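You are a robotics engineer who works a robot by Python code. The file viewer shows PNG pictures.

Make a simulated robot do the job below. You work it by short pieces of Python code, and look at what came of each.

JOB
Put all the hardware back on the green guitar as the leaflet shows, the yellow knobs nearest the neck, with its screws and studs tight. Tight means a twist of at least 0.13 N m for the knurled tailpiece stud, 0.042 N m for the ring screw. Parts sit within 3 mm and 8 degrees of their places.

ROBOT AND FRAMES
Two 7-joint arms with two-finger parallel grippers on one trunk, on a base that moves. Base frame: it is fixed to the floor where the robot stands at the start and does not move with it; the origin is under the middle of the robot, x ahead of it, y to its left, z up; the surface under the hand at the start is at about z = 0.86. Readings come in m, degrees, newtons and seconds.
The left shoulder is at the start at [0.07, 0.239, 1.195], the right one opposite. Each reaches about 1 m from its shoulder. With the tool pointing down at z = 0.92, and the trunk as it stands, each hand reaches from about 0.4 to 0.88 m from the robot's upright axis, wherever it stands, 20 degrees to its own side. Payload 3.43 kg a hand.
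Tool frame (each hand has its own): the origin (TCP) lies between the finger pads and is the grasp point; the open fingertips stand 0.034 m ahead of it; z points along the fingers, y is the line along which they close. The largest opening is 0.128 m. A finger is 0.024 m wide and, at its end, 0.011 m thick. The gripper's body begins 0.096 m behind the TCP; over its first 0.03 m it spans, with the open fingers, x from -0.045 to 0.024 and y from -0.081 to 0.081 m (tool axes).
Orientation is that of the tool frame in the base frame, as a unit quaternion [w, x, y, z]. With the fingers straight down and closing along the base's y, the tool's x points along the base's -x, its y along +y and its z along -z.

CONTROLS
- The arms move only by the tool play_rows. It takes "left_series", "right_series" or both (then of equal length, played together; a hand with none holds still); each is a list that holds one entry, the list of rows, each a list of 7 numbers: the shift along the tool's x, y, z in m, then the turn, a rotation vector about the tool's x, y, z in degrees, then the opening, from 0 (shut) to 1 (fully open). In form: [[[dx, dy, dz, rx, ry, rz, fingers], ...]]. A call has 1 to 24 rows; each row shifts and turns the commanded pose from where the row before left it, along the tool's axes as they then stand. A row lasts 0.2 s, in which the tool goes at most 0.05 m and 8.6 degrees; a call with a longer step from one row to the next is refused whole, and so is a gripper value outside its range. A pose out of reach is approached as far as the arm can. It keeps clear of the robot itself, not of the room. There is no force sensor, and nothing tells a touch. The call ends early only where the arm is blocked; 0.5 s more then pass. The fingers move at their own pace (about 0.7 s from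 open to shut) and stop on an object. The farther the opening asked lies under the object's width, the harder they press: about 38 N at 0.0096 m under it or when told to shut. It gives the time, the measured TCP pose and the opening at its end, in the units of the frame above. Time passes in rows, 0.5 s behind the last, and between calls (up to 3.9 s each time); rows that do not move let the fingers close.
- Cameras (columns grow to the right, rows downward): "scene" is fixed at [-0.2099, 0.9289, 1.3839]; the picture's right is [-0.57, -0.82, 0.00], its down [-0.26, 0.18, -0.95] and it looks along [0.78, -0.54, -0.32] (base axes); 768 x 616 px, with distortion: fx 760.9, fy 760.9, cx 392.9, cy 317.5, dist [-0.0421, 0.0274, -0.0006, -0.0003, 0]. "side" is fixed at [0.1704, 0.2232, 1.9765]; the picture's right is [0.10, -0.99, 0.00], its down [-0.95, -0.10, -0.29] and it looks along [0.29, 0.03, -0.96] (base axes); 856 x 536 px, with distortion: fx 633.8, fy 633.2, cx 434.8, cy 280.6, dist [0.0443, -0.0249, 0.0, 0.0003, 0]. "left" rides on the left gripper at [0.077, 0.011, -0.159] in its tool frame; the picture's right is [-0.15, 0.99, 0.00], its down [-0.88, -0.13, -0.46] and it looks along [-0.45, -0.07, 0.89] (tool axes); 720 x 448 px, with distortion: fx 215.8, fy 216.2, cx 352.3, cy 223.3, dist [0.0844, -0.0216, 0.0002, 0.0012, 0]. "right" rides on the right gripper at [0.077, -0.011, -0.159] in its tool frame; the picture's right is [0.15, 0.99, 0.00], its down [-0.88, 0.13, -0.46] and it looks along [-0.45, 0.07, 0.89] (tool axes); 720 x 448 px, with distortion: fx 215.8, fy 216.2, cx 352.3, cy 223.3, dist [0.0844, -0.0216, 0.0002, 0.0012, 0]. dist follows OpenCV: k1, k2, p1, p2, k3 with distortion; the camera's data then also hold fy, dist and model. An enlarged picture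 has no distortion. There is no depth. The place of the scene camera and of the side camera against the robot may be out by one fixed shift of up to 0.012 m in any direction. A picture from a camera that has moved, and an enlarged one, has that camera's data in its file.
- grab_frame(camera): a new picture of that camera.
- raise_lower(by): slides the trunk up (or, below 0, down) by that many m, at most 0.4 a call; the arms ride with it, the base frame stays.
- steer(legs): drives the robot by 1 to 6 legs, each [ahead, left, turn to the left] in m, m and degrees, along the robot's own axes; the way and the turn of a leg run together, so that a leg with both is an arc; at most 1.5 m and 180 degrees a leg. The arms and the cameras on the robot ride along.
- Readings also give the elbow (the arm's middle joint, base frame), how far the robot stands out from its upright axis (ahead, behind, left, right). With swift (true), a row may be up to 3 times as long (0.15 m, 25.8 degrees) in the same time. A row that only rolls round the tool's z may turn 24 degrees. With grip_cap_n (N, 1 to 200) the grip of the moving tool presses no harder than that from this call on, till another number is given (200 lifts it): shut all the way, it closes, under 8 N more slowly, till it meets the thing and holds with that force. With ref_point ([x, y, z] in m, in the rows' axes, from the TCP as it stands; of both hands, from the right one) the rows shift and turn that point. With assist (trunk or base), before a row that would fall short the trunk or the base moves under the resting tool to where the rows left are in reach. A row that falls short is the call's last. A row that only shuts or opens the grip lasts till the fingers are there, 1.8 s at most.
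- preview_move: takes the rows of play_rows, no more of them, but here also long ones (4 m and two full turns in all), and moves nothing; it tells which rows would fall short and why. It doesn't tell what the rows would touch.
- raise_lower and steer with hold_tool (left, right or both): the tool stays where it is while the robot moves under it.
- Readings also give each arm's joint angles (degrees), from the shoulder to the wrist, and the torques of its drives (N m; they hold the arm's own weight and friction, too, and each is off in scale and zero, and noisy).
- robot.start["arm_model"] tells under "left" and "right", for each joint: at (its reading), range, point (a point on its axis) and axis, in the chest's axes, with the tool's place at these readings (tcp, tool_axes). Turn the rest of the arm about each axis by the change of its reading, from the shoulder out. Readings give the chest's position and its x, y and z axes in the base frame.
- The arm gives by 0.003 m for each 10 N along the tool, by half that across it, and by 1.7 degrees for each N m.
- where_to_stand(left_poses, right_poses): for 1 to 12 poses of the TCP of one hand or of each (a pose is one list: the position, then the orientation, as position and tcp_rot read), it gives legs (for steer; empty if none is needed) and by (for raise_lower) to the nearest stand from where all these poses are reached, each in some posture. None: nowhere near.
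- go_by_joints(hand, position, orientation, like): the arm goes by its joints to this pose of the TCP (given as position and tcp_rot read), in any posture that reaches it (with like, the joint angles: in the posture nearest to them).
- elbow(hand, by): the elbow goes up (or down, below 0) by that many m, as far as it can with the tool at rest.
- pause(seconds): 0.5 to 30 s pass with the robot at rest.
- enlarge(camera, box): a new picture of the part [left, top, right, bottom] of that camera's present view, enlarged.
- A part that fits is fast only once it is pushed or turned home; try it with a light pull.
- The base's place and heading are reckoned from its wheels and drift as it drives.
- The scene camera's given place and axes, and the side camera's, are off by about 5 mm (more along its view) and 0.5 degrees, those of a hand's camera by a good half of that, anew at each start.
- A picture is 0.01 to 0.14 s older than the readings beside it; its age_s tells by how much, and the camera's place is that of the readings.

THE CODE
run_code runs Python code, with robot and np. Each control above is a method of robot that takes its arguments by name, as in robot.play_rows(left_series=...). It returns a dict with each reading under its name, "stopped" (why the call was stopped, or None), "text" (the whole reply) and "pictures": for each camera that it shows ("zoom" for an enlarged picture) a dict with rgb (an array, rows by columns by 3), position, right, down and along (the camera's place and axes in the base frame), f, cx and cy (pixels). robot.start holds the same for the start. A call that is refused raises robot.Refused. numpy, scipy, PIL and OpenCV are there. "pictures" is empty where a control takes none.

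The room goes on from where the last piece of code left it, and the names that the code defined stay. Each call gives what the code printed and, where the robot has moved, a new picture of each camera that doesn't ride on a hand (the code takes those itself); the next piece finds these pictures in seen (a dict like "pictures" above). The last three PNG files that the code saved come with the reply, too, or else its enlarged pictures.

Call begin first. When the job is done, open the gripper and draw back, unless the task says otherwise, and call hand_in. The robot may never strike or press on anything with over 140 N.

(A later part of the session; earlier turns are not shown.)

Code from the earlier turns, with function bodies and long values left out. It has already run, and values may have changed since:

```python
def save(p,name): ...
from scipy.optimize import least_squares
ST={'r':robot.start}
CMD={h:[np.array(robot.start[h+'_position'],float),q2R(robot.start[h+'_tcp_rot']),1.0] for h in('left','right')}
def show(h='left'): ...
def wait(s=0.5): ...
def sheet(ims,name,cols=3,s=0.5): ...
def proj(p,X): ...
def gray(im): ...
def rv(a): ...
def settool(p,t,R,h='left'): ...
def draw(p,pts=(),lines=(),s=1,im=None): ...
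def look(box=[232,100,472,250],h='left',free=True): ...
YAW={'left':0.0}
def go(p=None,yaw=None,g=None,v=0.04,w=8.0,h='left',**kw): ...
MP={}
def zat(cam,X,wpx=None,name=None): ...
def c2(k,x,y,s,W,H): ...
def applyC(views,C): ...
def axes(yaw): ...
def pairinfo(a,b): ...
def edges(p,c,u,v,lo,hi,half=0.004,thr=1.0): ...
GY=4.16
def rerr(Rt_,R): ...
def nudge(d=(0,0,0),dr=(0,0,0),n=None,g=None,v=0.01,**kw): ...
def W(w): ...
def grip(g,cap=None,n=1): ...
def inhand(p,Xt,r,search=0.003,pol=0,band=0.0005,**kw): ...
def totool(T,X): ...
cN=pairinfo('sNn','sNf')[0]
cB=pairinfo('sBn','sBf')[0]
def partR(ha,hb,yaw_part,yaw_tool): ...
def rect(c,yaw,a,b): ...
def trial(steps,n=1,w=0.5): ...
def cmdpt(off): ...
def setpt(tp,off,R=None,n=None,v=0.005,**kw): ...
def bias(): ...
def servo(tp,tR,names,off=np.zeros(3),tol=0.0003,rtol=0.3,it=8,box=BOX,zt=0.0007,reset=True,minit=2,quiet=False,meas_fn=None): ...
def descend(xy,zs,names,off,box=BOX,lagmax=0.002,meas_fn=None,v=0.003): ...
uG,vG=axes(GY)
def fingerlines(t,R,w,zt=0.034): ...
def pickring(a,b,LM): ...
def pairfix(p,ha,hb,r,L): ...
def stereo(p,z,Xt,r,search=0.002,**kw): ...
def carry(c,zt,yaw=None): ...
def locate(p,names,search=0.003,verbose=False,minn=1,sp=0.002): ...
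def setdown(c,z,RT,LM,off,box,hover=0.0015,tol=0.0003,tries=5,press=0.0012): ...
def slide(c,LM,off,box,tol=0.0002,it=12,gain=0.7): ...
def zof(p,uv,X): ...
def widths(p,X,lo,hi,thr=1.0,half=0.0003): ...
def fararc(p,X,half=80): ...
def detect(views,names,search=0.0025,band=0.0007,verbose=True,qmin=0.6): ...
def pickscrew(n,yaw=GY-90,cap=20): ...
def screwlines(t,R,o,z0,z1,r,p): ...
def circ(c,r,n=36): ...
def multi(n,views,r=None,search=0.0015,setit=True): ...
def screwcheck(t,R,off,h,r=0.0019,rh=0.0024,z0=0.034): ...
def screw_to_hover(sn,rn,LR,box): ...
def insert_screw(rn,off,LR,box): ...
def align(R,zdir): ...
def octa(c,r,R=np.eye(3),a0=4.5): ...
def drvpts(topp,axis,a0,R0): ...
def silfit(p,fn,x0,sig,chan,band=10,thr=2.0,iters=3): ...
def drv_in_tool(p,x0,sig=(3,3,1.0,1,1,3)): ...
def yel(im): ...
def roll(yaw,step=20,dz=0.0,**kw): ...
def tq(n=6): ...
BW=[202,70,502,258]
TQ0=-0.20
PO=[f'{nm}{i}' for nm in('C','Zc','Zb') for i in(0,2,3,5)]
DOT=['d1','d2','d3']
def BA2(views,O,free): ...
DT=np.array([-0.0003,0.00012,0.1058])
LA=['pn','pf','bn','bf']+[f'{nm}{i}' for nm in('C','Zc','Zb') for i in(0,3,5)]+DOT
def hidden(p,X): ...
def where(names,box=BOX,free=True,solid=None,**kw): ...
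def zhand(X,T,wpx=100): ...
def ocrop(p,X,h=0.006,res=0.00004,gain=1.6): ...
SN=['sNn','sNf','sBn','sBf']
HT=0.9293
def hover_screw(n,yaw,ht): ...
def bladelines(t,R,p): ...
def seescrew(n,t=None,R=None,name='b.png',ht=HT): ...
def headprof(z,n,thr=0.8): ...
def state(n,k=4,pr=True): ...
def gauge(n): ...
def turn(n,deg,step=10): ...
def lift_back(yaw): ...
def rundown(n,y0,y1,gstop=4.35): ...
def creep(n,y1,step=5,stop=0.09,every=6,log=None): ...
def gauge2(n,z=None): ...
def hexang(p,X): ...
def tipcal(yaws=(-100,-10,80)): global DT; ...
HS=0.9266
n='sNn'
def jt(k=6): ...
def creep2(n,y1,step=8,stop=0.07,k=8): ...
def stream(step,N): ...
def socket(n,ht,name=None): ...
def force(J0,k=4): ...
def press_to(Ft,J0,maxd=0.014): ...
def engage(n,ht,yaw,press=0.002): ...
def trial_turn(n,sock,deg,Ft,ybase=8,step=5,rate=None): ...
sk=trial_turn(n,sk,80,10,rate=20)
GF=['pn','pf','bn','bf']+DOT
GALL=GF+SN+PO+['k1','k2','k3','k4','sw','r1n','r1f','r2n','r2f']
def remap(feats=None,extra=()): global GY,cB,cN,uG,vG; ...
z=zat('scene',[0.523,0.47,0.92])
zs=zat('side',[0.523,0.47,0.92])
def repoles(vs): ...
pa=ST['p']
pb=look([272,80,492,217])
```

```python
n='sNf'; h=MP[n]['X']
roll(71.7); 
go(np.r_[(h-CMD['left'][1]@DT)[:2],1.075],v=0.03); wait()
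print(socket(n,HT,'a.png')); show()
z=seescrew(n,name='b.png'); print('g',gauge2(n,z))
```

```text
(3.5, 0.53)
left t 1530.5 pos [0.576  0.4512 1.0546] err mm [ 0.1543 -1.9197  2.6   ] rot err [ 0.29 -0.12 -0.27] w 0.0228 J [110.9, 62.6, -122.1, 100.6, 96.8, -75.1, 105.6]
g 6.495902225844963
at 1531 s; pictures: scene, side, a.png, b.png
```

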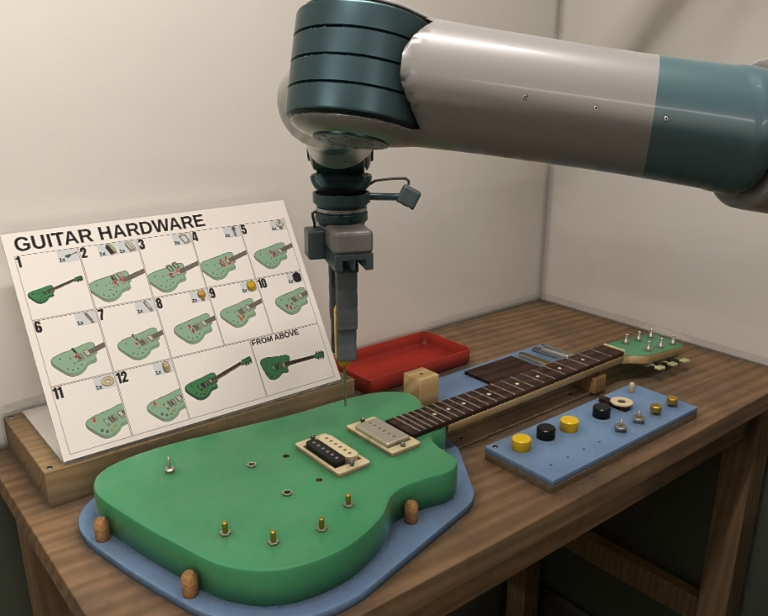

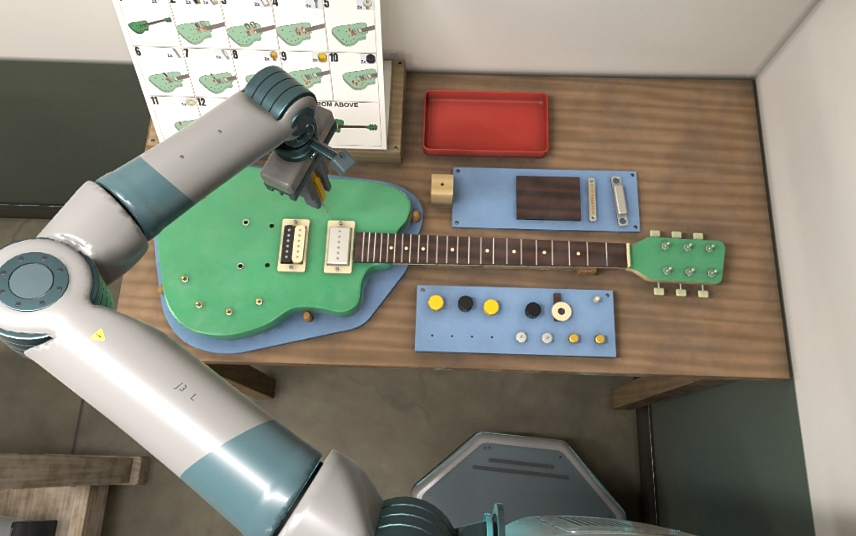

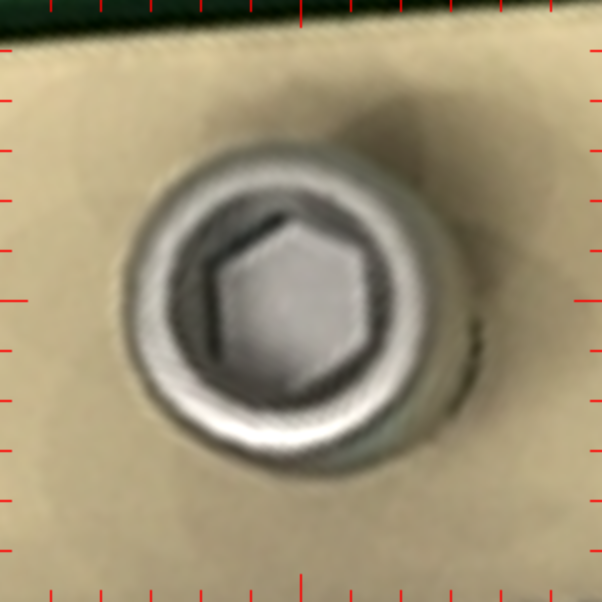

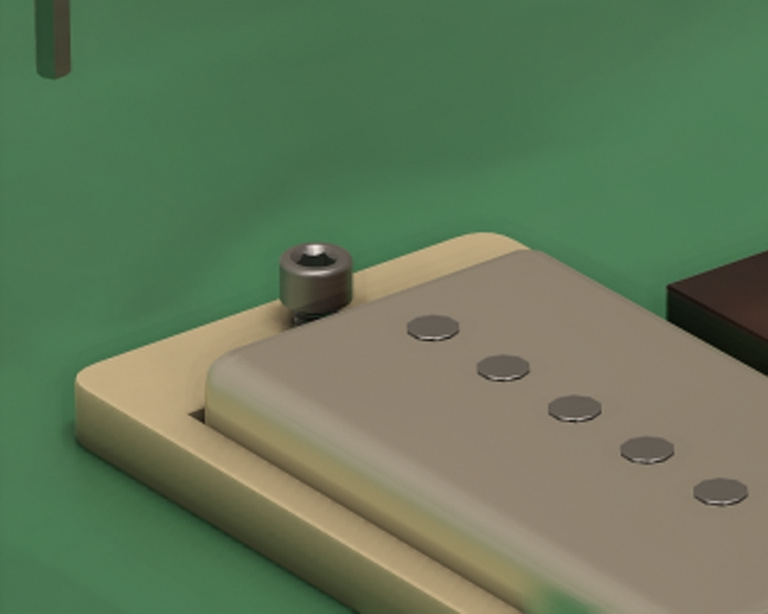

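```python
n='sNf'
ok=engage(n,HT,71.0); print(ok)
if ok:
    state(n,3); print('g',gauge2(n),'F',force(ST['J0']))
    for k in range(3):
        turn(n,90); state(n,3); print('g %.3f'%gauge2(n))
    z=seescrew(n,name='b.png')
```

```text
servo 1 e [-0.12  0.36  0.43] rot [ 0.04  0.02 -0.15] b [ 1.2  -1.28  3.31] 10 0.26
  servo 4 e [-0.05 -0.03  0.39] rot [-0.   -0.   -0.14] b [ 1.01 -1.45  2.71] 10 1.02
   engage depth 2.73 xy [-0.02  0.13]
True
yaw 71.6 act 71.1 tipz 0.9266 xy [-0.01  0.12] lag 1.8 tq 0.017 w 0.0228 J7 109.4 10
g 6.474613276213307 F 2.3092424019865545
yaw -18.4 act -18.9 tipz 0.9262 xy [-0.    0.08] lag 1.6 tq -0.027 w 0.0228 J7 19.8 14
g 6.317
yaw -108.4 act -109.1 tipz 0.9259 xy [-0.14  0.09] lag 1.4 tq 0.007 w 0.0228 J7 -70.8 9
g 6.149
yaw -198.4 act 161.2 tipz 0.9260 xy [0.04 0.08] lag 1.6 tq 0.037 w 0.0228 J7 -160.3 6
g 5.971
at 1558 s; pictures: scene, side, b.png
```

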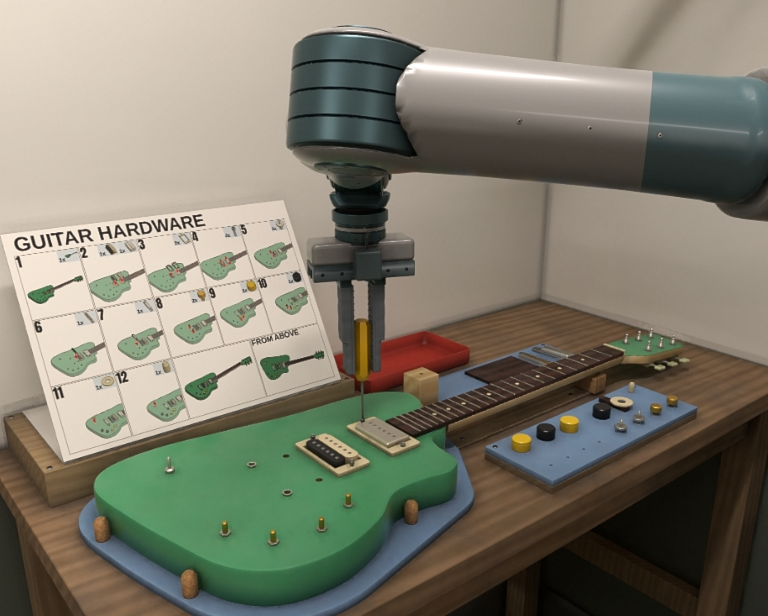

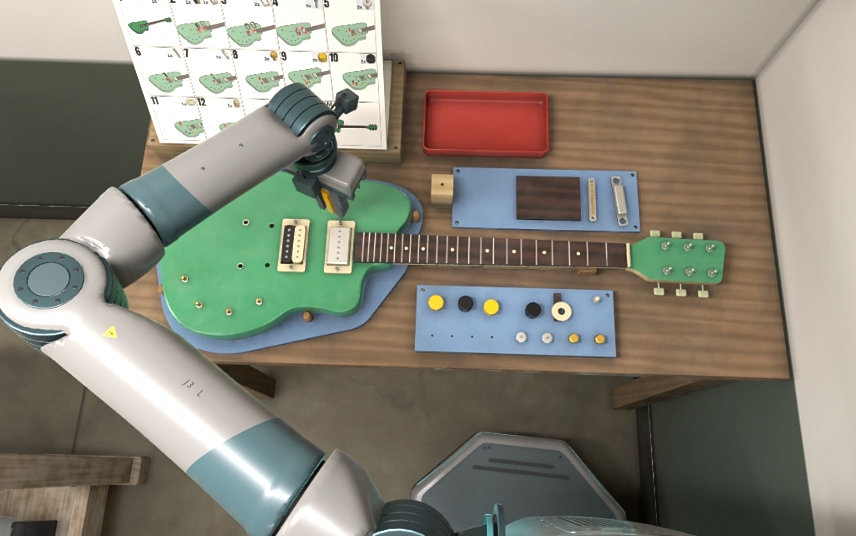

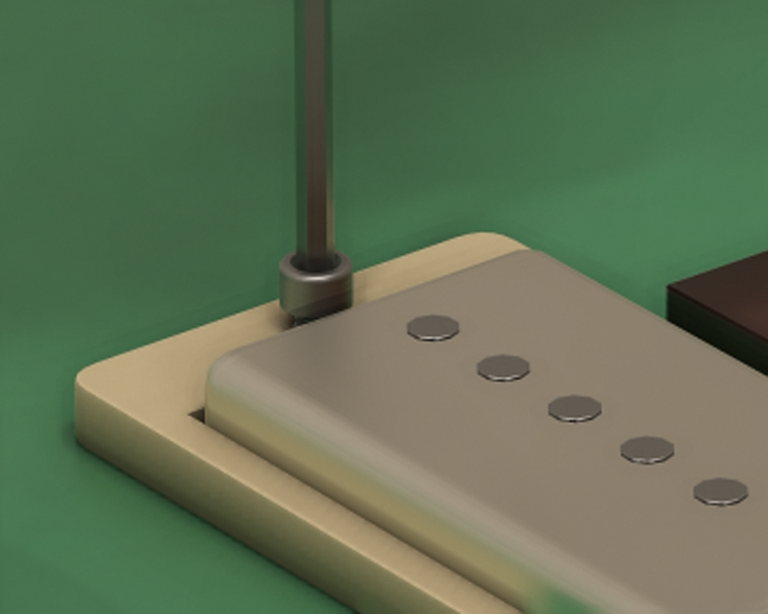

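```python
PITCH=0.0007
def strokes(n,gstop,y1=-198,maxs=6):
    for s in range(maxs):
        g=gauge2(n); todo=(g-gstop)/0.7*360
        if todo<8: return g
        if YAW['left']-y1<30:
            y0=YAW['left']+300+2
            while y0>118: y0-=60
            roll(YAW['left']+2); nudge([0,0,0.0075],n=2); roll(y0,step=22); wait()
            if not engage(n,HT-(6.49-g)*1e-3,y0): raise RuntimeError('not engaged')
        d=min(todo,YAW['left']-y1); D=d
        while d>1:
            k=min(d,100); turn(n,k); d-=k; a,m=state(n,3)
            if abs(m)>0.1: print('torque'); return
        g2=gauge2(n); print('gauge %.3f -> %.3f in %.0f deg'%(g,g2,D))
        if g-g2<0.6*D/360*0.7: raise RuntimeError('screw did not follow')
    return g2
print(strokes('sNf',4.1)); z=seescrew('sNf',name='b.png')
```

```text
servo 4 e [0.28 0.56 0.11] rot [ 0.08 -0.21  0.17] b [ 1.14 -2.5   2.88] 4 0.21
   engage depth 2.51 xy [-0.06  0.01]
yaw 4.2 act 3.5 tipz 0.9258 xy [0.01 0.1 ] lag 1.7 tq -0.023 w 0.0228 J7 42.3 15
yaw -95.8 act -96.5 tipz 0.9255 xy [-0.1   0.03] lag 1.6 tq -0.007 w 0.0228 J7 -57.9 10
yaw -195.8 act 163.9 tipz 0.9254 xy [0.04 0.17] lag 1.7 tq 0.030 w 0.0228 J7 -157.4 6
yaw -198.0 act 161.7 tipz 0.9254 xy [0.02 0.21] lag 1.7 tq 0.007 w 0.0228 J7 -159.4 6
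gauge 5.971 -> 5.390 in 302 deg
  servo 1 e [-0.28  0.28  0.19] rot [ 0.37  0.15 -0.2 ] b [ 0.91 -2.35  3.24] 4 0.2
  servo 4 e [ 0.03 -0.09  0.39] rot [-0.3   0.11 -0.18] b [ 0.74 -1.72  2.9 ] 4 0.11
   engage depth 2.82 xy [0.04 0.05]
yaw 4.9 act 4.3 tipz 0.9252 xy [ 0.01 -0.  ] lag 1.7 tq 0.033 w 0.0228 J7 43.1 15
yaw -95.1 act -95.6 tipz 0.9249 xy [-0.14  0.04] lag 1.6 tq 0.013 w 0.0228 J7 -56.8 10
yaw -195.1 act 164.1 tipz 0.9248 xy [ 0.01 -0.01] lag 1.6 tq 0.030 w 0.0228 J7 -157.0 6
yaw -198.0 act 161.5 tipz 0.9248 xy [0.04 0.07] lag 1.7 tq -0.007 w 0.0228 J7 -159.7 6
gauge 5.391 -> 4.824 in 303 deg
  servo 1 e [-0.18  0.23  0.18] rot [ 0.08  0.28 -0.33] b [ 0.8  -1.72  4.14] 4 0.11
  servo 4 e [-0.35  0.22  0.39] rot [ 0.07 -0.12  0.06] b [ 1.51 -2.11  3.69] 4 0.13
   engage depth 2.84 xy [ 0.03 -0.01]
yaw 5.1 act 3.9 tipz 0.9247 xy [-0.04 -0.  ] lag 1.7 tq -0.030 w 0.0228 J7 42.8 15
yaw -94.9 act -96.1 tipz 0.9243 xy [-0.19  0.06] lag 1.5 tq 0.007 w 0.0228 J7 -57.7 10
yaw -194.9 act 164.1 tipz 0.9242 xy [0.05 0.  ] lag 1.6 tq 0.027 w 0.0228 J7 -157.2 6
yaw -198.0 act 161.2 tipz 0.9242 xy [0.06 0.01] lag 1.6 tq 0.013 w 0.0228 J7 -160.3 6
gauge 4.825 -> 4.258 in 303 deg
  servo 4 e [ 0.69 -0.33 -0.77] rot [ 0.18 -0.04 -0.23] b [ 0.21 -1.61  5.13] 4 0.1
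   engage depth 2.91 xy [ 0.03 -0.02]
yaw 24.2 act 22.9 tipz 0.9241 xy [-0.06 -0.05] lag 1.7 tq 0.013 w 0.0228 J7 62.0 15
gauge 4.258 -> 4.095 in 81 deg
4.09517444513289
at 1663 s; pictures: scene, side, b.png
```

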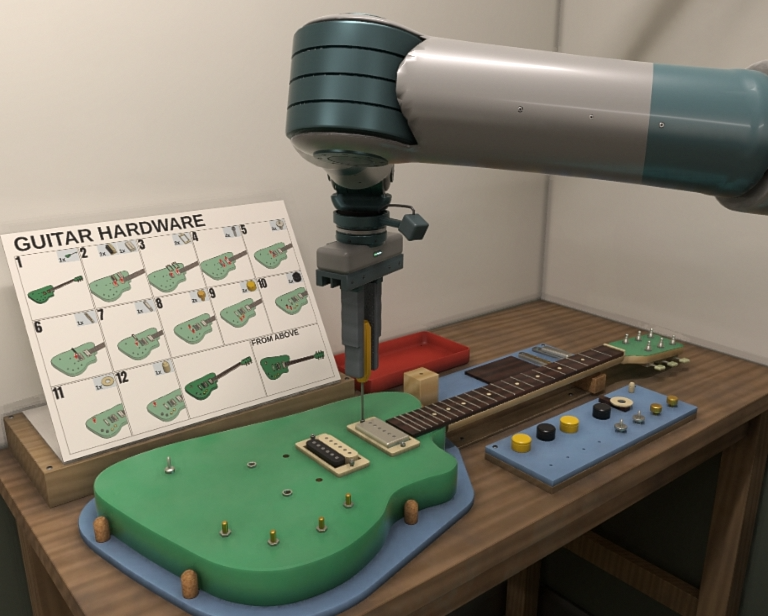

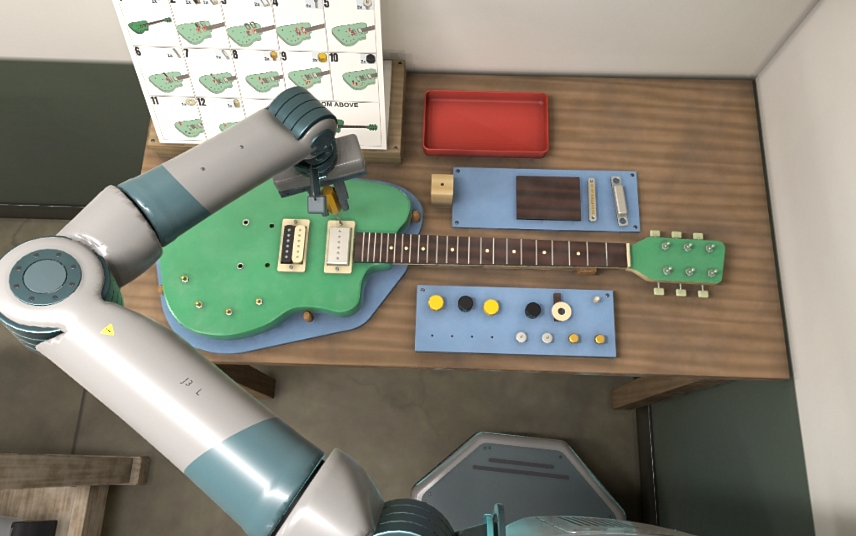

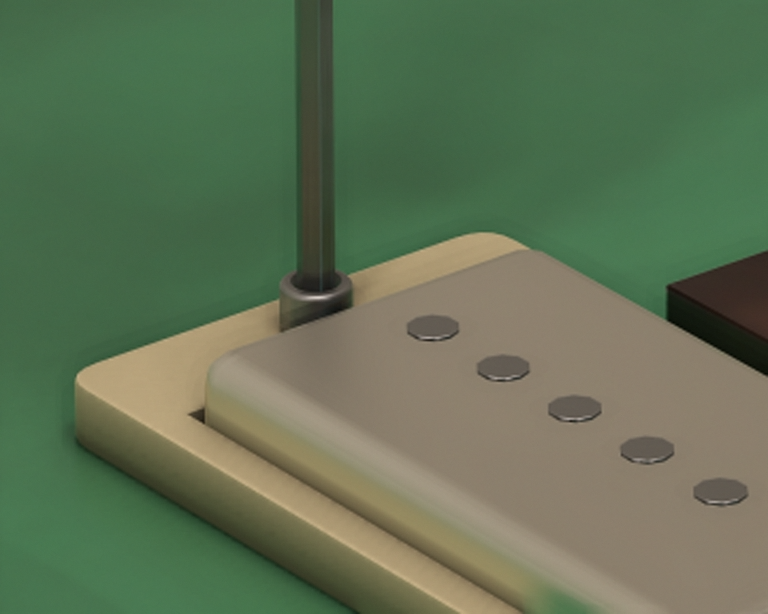

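```python
def logturn(n,y1,step=10,stop=0.11,rest=2):
    L=[]
    while YAW['left']-step>=y1:
        roll(YAW['left']-step); m0=ST['r']['left_joint torques'][6]-TQ0
        v=[wait()['left_joint torques'][6]-TQ0 for i in range(rest)]
        g=gauge2(n); L.append((YAW['left'],m0,np.mean(v),g)); print('%.0f: %.2f %.2f g%.3f'%L[-1],end=' | ')
        if len(L)>=3 and np.mean([l[1] for l in L[-3:]])<-stop or ST['r']['left_gripper_width']>0.0233: print('STOP'); break
    print(); return np.array(L)
print('F',force(ST['J0']))
L1=logturn('sNf',-200); state('sNf'); print('F',force(ST['J0']))
```

```text
F 3.822851202206261
14: 0.04 -0.01 g4.075 | 4: -0.01 -0.02 g4.058 | -6: 0.06 0.00 g4.038 | -16: -0.07 0.00 g4.011 | -26: 0.01 0.04 g3.976 | -36: -0.07 -0.02 g3.953 | -46: -0.02 -0.03 g3.934 | -56: -0.06 0.02 g3.918 | -66: -0.02 -0.02 g3.907 | -76: 0.01 0.03 g3.898 | -86: -0.03 -0.02 g3.885 | -96: -0.09 0.01 g3.875 | -106: 0.02 -0.03 g3.856 | -116: -0.04 0.02 g3.831 | -126: 0.07 0.03 g3.801 | -136: -0.05 -0.04 g3.769 | -146: -0.01 0.03 g3.742 | -156: -0.07 0.02 g3.730 | -166: -0.04 -0.03 g3.722 | -176: -0.06 -0.01 g3.712 | -186: -0.05 -0.02 g3.708 | -196: -0.04 -0.02 g3.705 | 
yaw -195.8 act 162.9 tipz 0.9237 xy [ 0.25 -0.07] lag 1.3 tq -0.015 w 0.0228 J7 -158.3 6
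F 0.48703868962038627
at 1710 s; pictures: scene, side, 3288_zoom.png, 3292_zoom.png, 3293_zoom.png
```

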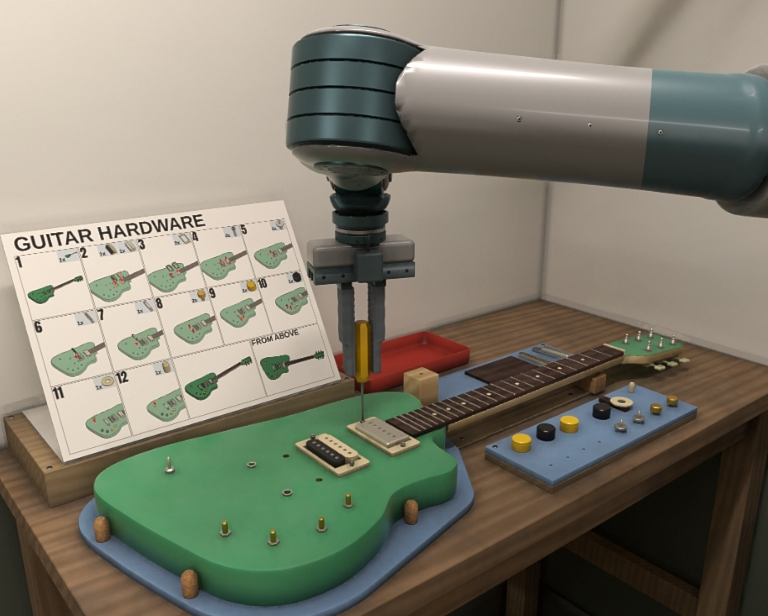

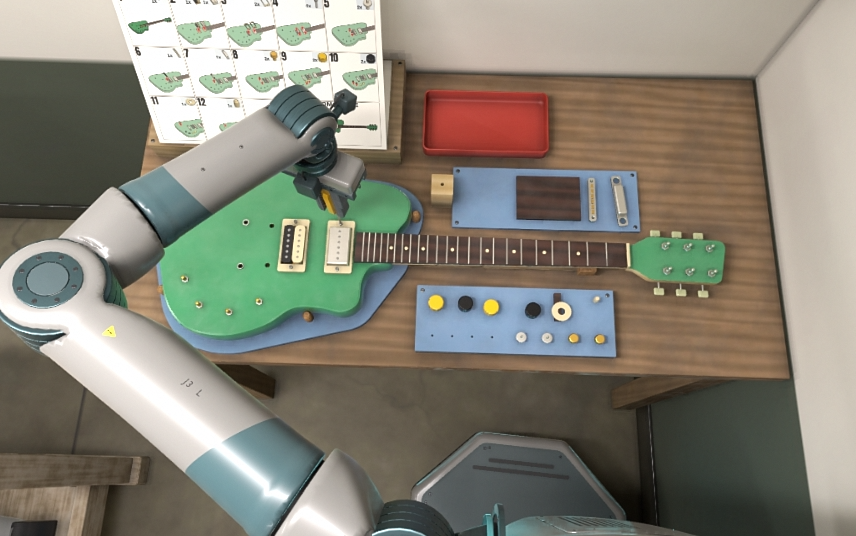

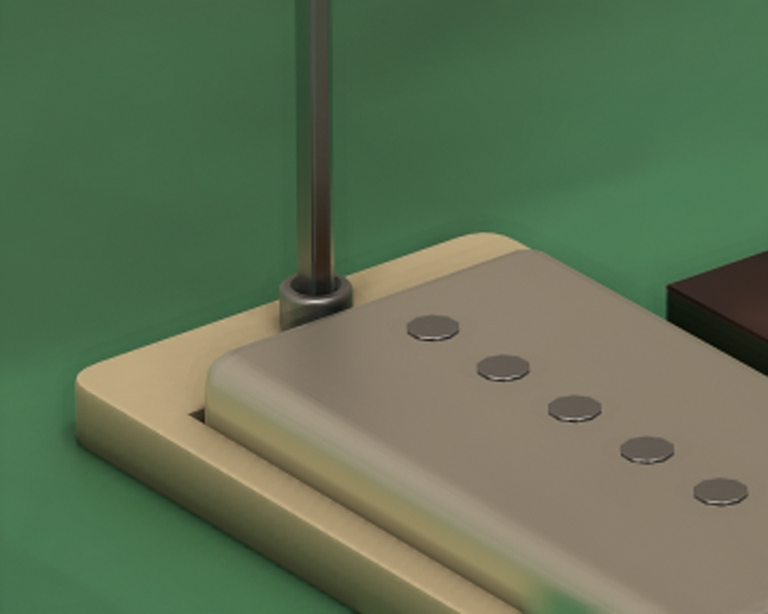

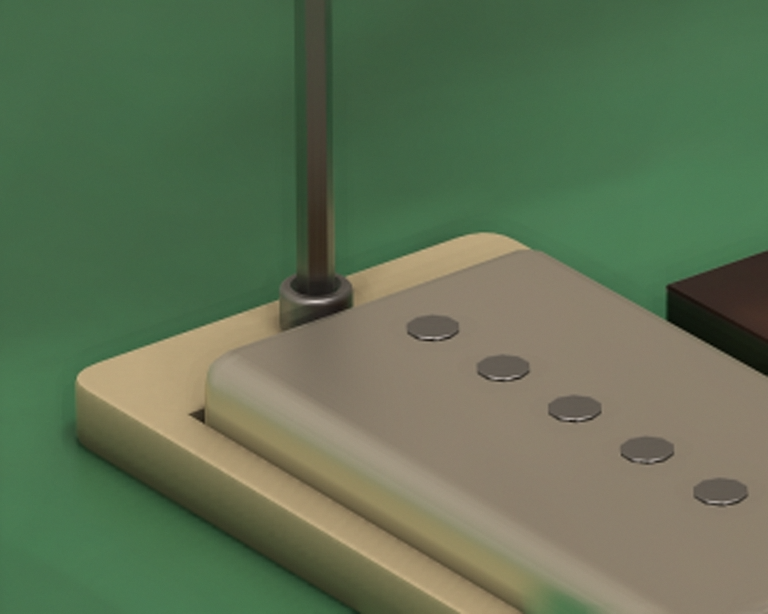

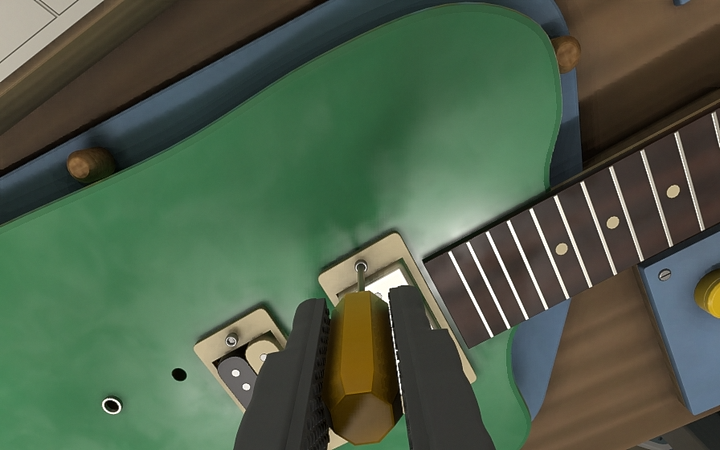

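```python
n='sNf'
roll(YAW['left']+6); wait(); 
for k in range(3):
    nudge([0,0,0.002],n=2); wait(); state(n,2)
nudge([0,0,0.010],n=3); print(socket(n,HS,'a.png'),'g %.3f'%gauge2(n),'blade eff at end',(162.9-7.5)%60)
```

```text
yaw -189.8 act 168.9 tipz 0.9238 xy [0.32 0.07] lag -0.6 tq -0.010 w 0.0228 J7 -152.3 7
yaw -189.8 act 168.9 tipz 0.9246 xy [0.32 0.08] lag -1.8 tq 0.020 w 0.0228 J7 -152.3 7
yaw -189.8 act 168.9 tipz 0.9287 xy [0.85 0.24] lag 0.3 tq -0.025 w 0.0228 J7 -152.1 6
(56.8, 0.52) g 3.714 blade eff at end 35.400000000000006
at 1719 s; pictures: scene, side, a.png
```

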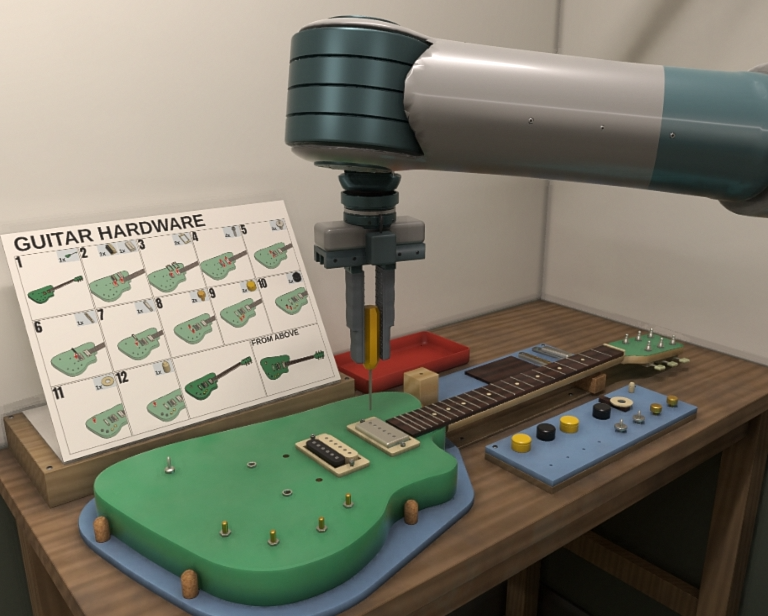

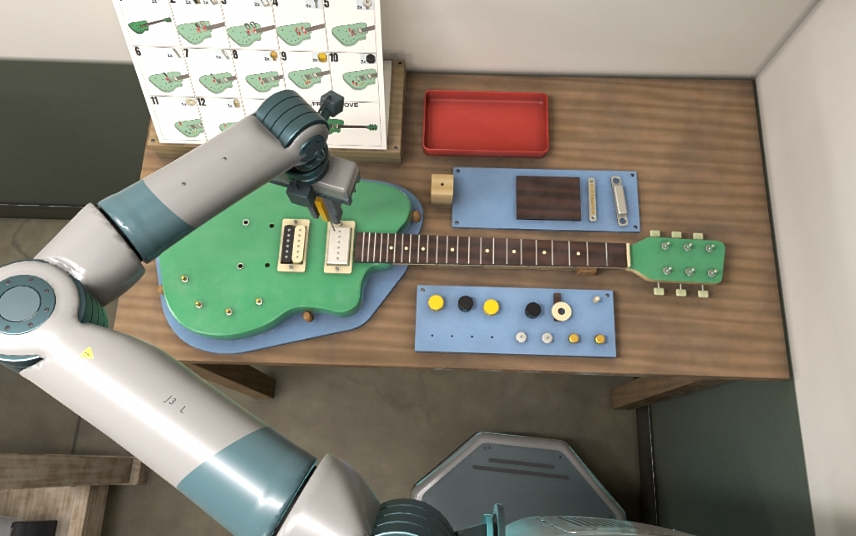

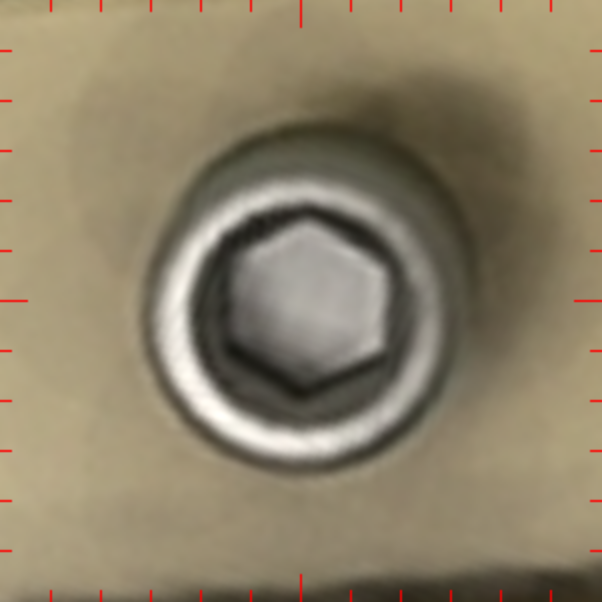

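```python
n='sNf'
y=(56.8+7.5-60+30)%60-30+60
print(y, engage(n,HS,y)); print('F',press_to(10,ST['J0'])); state(n); print('g %.3f'%gauge2(n))
L2=logturn(n,YAW['left']-64,step=4,rest=3); state(n); print('F',force(ST['J0']))
save(seescrew(n,name=None),'b.png')
```

```text
servo 4 e [-0.28  0.05 -0.53] rot [0.03 0.3  0.12] b [ 0.34 -2.46  5.04] 12 0.13
   engage depth 2.54 xy [ 0.13 -0.19]
64.3 True
F 9.644401647298617
yaw 65.3 act 64.1 tipz 0.9240 xy [ 0.16 -0.29] lag 6.6 tq -0.010 w 0.0228 J7 102.6 12
g 3.703
61: -0.04 -0.01 g3.701 | 57: -0.09 0.01 g3.702 | 53: -0.05 -0.02 g3.699 | 49: 0.00 0.00 g3.698 | 45: -0.05 -0.02 g3.699 | 41: -0.09 -0.01 g3.696 | 37: 0.04 0.02 g3.695 | 33: 0.01 -0.03 g3.697 | 29: -0.06 0.01 g3.695 | 25: -0.03 -0.01 g3.695 | 21: -0.06 -0.04 g3.691 | 17: -0.08 -0.02 g3.690 | 13: -0.01 0.01 g3.689 | 9: 0.00 -0.01 g3.689 | 5: -0.02 -0.02 g3.690 | 1: -0.01 -0.01 g3.688 | 
yaw 1.3 act 0.2 tipz 0.9235 xy [-0.08 -0.02] lag 6.2 tq 0.025 w 0.0228 J7 38.7 15
F 9.574055902241735
at 1786 s; pictures: scene, side, b.png
```

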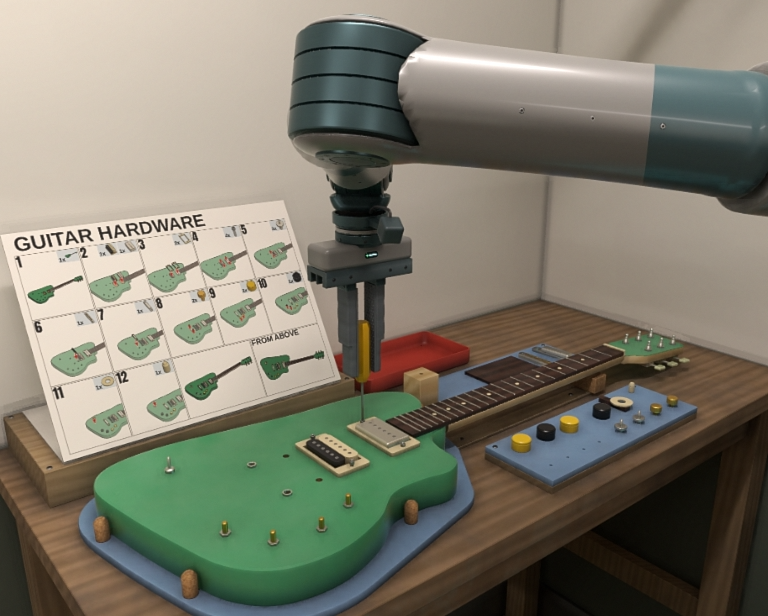

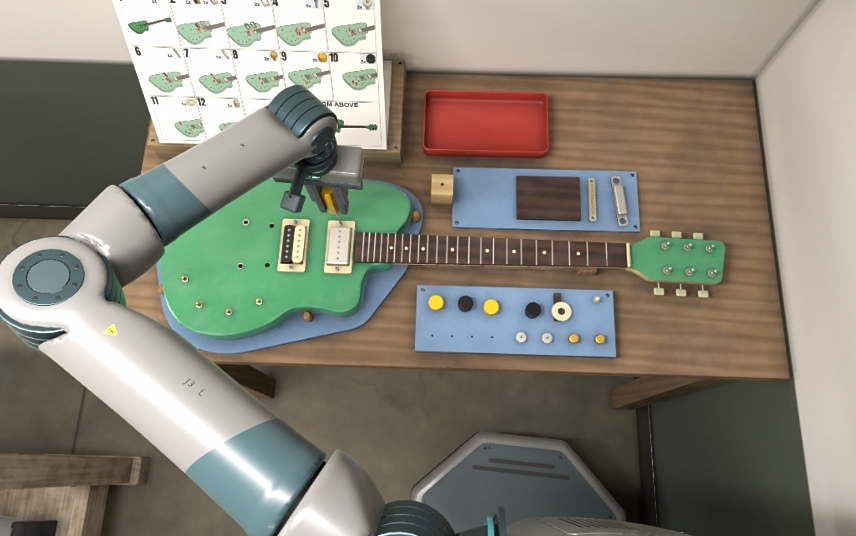

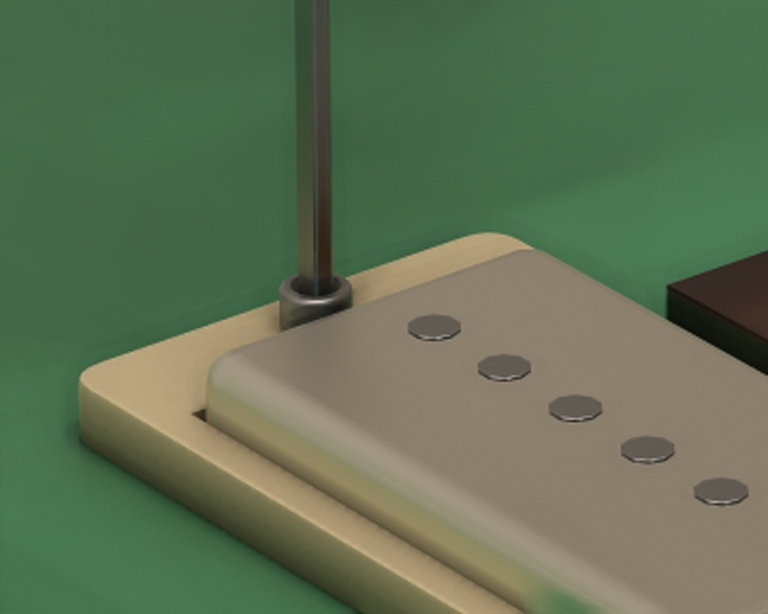

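```python
n='sNf'
nudge([0,0,0.006],n=3); wait(); state(n,2)
nudge([0,0,0.003],n=2); wait(); state(n,2)
nudge([0,0,0.010],n=3); s=socket(n,HS,'a.png'); print(s,'g %.3f'%gauge2(n),'blade eff at end',(0.2-7.5)%60)
s1=trial_turn(n,s[0],25,10)
s2=trial_turn(n,s1,40,10)
```

```text
yaw 1.3 act 0.2 tipz 0.9236 xy [-0.06 -0.  ] lag 0.3 tq -0.010 w 0.0228 J7 38.9 15
yaw 1.3 act 0.2 tipz 0.9237 xy [-0.05  0.05] lag -2.6 tq -0.035 w 0.0228 J7 39.0 15
(23.4, 0.62) g 3.762 blade eff at end 52.7
  servo 2 e [-0.26  0.23  0.03] rot [-0.23  0.12 -0.11] b [-0.12 -3.58  3.8 ] 15 0.44
   engage depth 2.89 xy [0.11 0.15]
F 9.9 F end 10.1 first [-0.06  0.02 -0.08  0.01 -0.11] rest -0.025 depth 3.04 g 3.747 w 0.0228
socket 23.4 -> (3.8, 0.59) blade eff 58.6 g 3.770
  servo 4 e [ 0.01  0.8  -0.2 ] rot [-0.05 -0.2  -0.11] b [-0.07 -3.96  4.53] 14 0.46
   engage depth 3.00 xy [-0.11 -0.11]
F 8.6 F end 8.8 first [-0.11 -0.05 -0.06 -0.09 -0.08 -0.07 -0.07  0.06] rest 0.010 depth 3.08 g 3.746 w 0.0228
socket 3.8 -> (58.7, 0.53) blade eff 23.7 g 3.776
at 1868 s; pictures: scene, side, a.png
```

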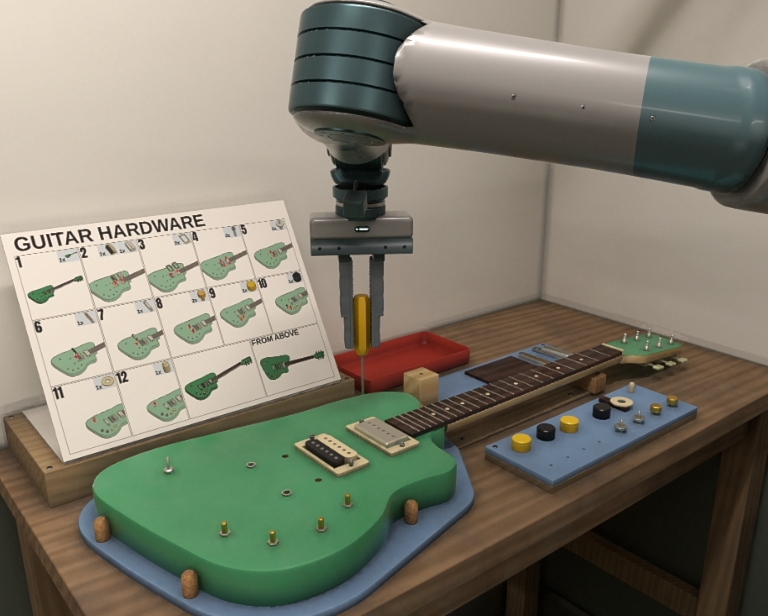

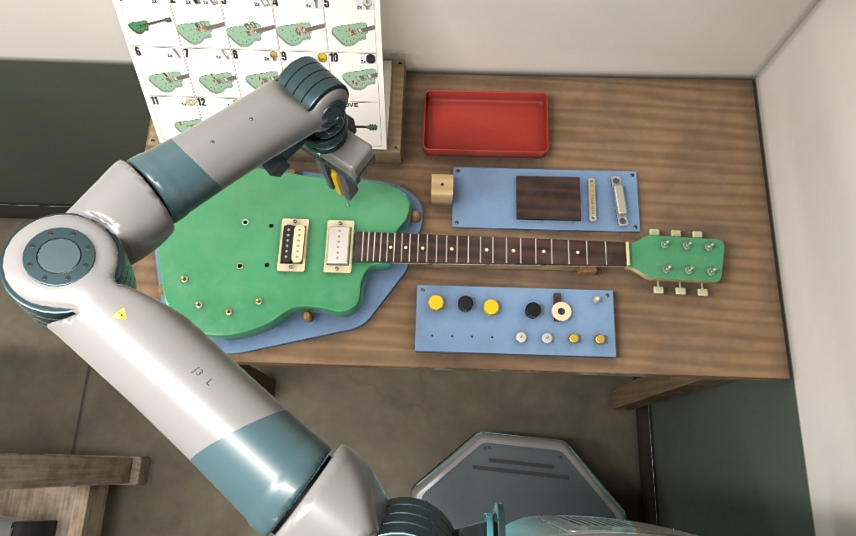

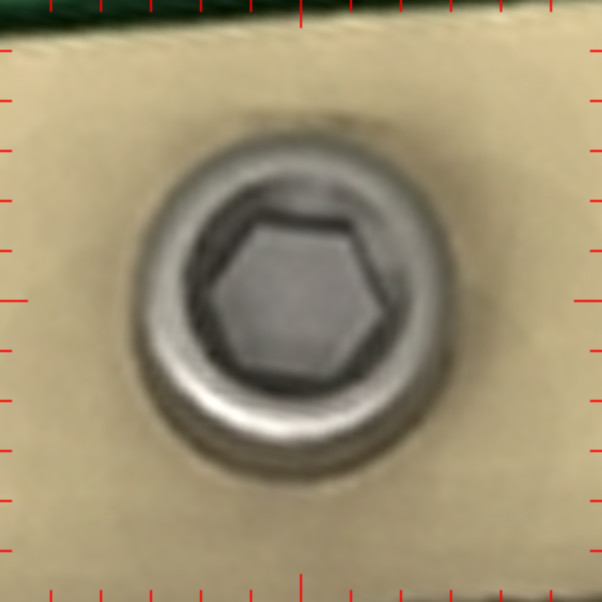

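```python
nudge([0,0,0.02]); wait()
vs=remap(); vs2=[zat('scene',[0.525,0.465,0.928]),zat('side',[0.525,0.465,0.928])]; repoles(vs2)
vs=remap()
t,R=where(LA,BW,verbose=True); print(ST['p']['resid'],GY)
save(draw(ST['p'],pts=[MP[k]['X'] for k in LA+['sNn','sNf','sBn','sBf']]),'a.png'); save(vs2[0],'b.png'); save(zat('side',[0.52,0.5,0.92],wpx=330),'c.png')
```

```text
guitar shift mm, mrad [0.43 0.96 3.43] n 14 ['bf', 'bn', 'd1', 'd2', 'd3', 'pf', 'pn'] res 0.25
C0 [-0.04 -0.17 -2.27] 2 0.25
Zc0 [ 0.04 -0.04 -0.38] 10 0.69
guitar shift mm, mrad [ 0.  0. -0.] n 14 ['bf', 'bn', 'd1', 'd2', 'd3', 'pf', 'pn'] res 0.26
0  pf:[-0.1 -0.1]q1.00 C0:[0.1 0.9]q0.89 C3:[-0.1  0.8]q1.00 C5:[-0.2  0.7]q0.92 Zc0:[-0.1  0.3]q0.92 Zc3:[0.3 0.6]q0.67 Zb0:[-0.1  0.2]q1.00 d1:[-0.3  1.4]q0.96 d2:[-0.4  1.6]q0.99 d3:[-0.5  1.8]q0.97
0.6069116424511094 4.172002693239431
at 1870 s; pictures: scene, side, a.png, b.png, c.png
```

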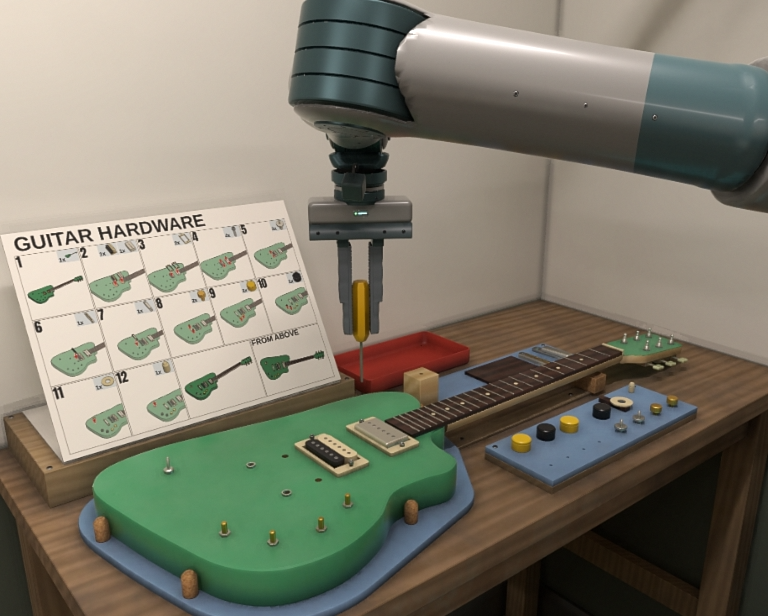

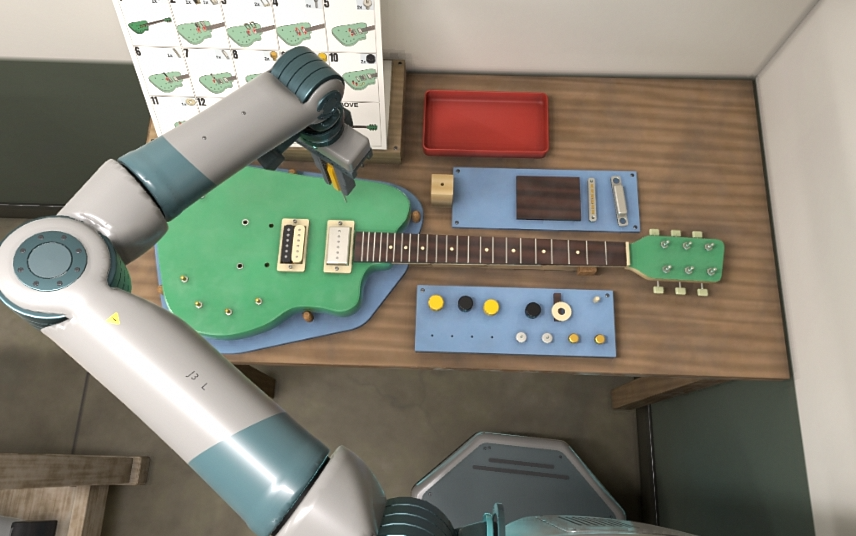

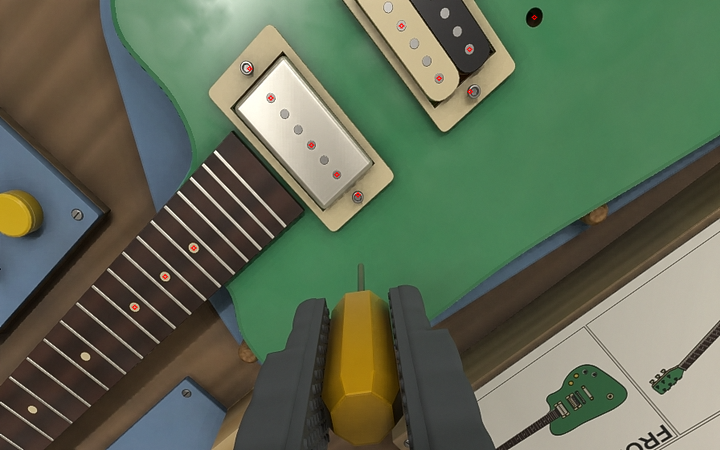

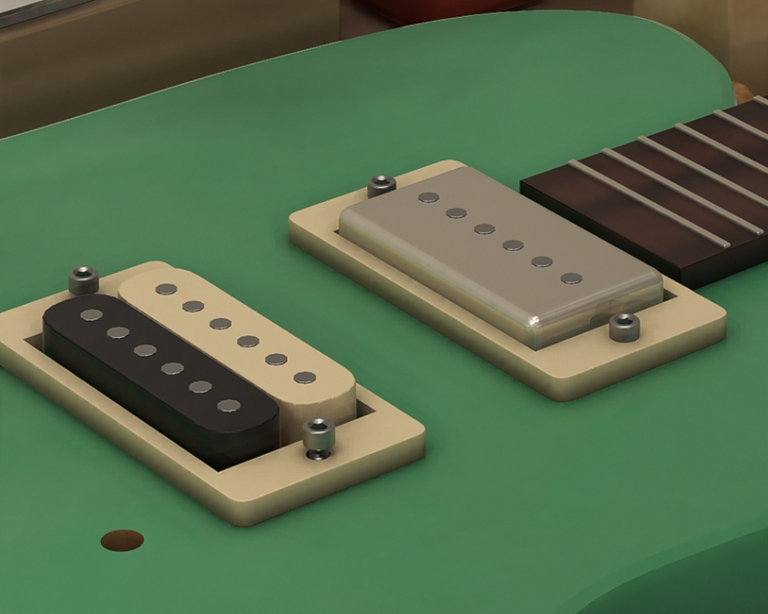

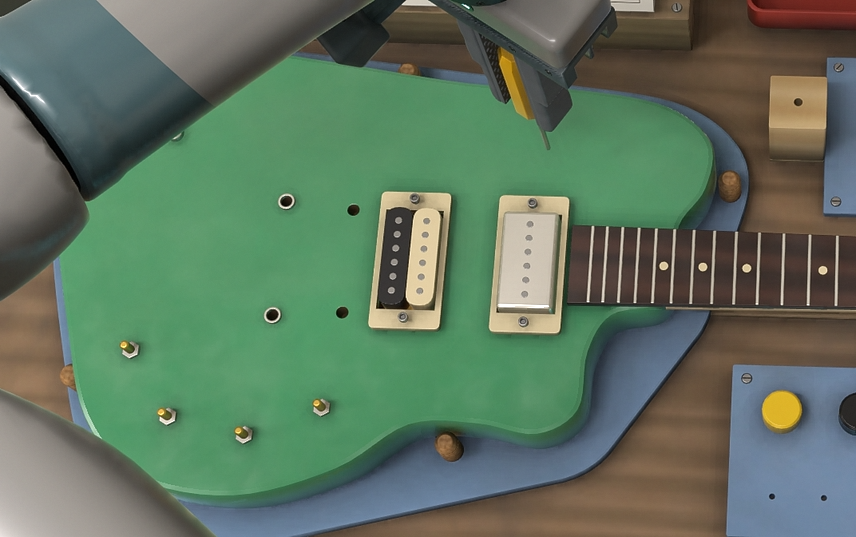

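```python
def unwedge(n,ht=HS):
    a,_=state(n,1,False); z0=a[2]
    setpt(np.r_[cmdpt(DT)[:2],max(z0,ht-0.0028)+0.0022-bias()[2]],DT,v=0.003); wait()
    seq=[0]+[-12]*min(5,int((YAW['left']+205)//12))+[4]*16
    for d in seq:
        if d: roll(YAW['left']+d)
        a,_=state(n,1,False)
        if a[2]>ht-0.0015: break
    else: raise RuntimeError('still wedged')
    nudge([0,0,0.0015],n=1); wait(); a,_=state(n,1,False); lag=(a-cmdpt(DT)-bias())[2]*1e3
    print('  freed after last d',d,'tip',round((a[2]-ht)*1e3,2),'lag',round(lag,1))
    if a[2]<ht-0.0009: raise RuntimeError('check')
    nudge([0,0,0.004],n=2)
def firsts(step,N):
    o=[]
    for i in range(N): roll(YAW['left']-step,step=24); o.append(ST['r']['left_joint torques'][6]-TQ0)
    return np.array(o)
n='sNf'
roll(106); fa=firsts(20,15); roll(106); fa=np.r_[fa,firsts(20,15)]; print('free 20deg',fa.mean().round(3),fa.std().round(3))
roll(66); s=socket(n,HS); print(s,'g',gauge2(n))
y=(s[0]+7.5-70+30)%60-30+70
assert engage(n,HS,y); print('F',press_to(12,ST['J0'])); g0=gauge2(n)
f=firsts(20,10); print(f.round(2),f.mean().round(3),'g %.3f -> %.3f'%(g0,gauge2(n)),'rest',tq(8)); state(n)
unwedge(n); print(socket(n,HS,'a.png'),'g',gauge2(n))
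```

```text
free 20deg -0.004 0.029
(58.7, 0.6) g 3.705046312456315
  servo 3 e [-0.34 -0.01  0.11] rot [-0.05 -0.11 -0.23] b [ 1.05 -2.3   4.7 ] 11 0.22
   engage depth 2.89 xy [ 0.18 -0.12]
F 10.603533860340276
[-0.03 -0.06 -0.06 -0.03 -0.05 -0.04 -0.05 -0.04 -0.05  0.  ] -0.041 g 3.690 -> 3.686 rest (np.float64(-0.20750000000000002), np.float64(0.028173569173961615))
yaw -132.9 act -133.7 tipz 0.9237 xy [ 0.17 -0.16] lag 6.4 tq -0.017 w 0.0228 J7 -95.5 8
  freed after last d 0 tip 1.75 lag 0.9
(45.3, 0.53) g 3.651111593190139
at 1946 s; pictures: scene, side, a.png
```

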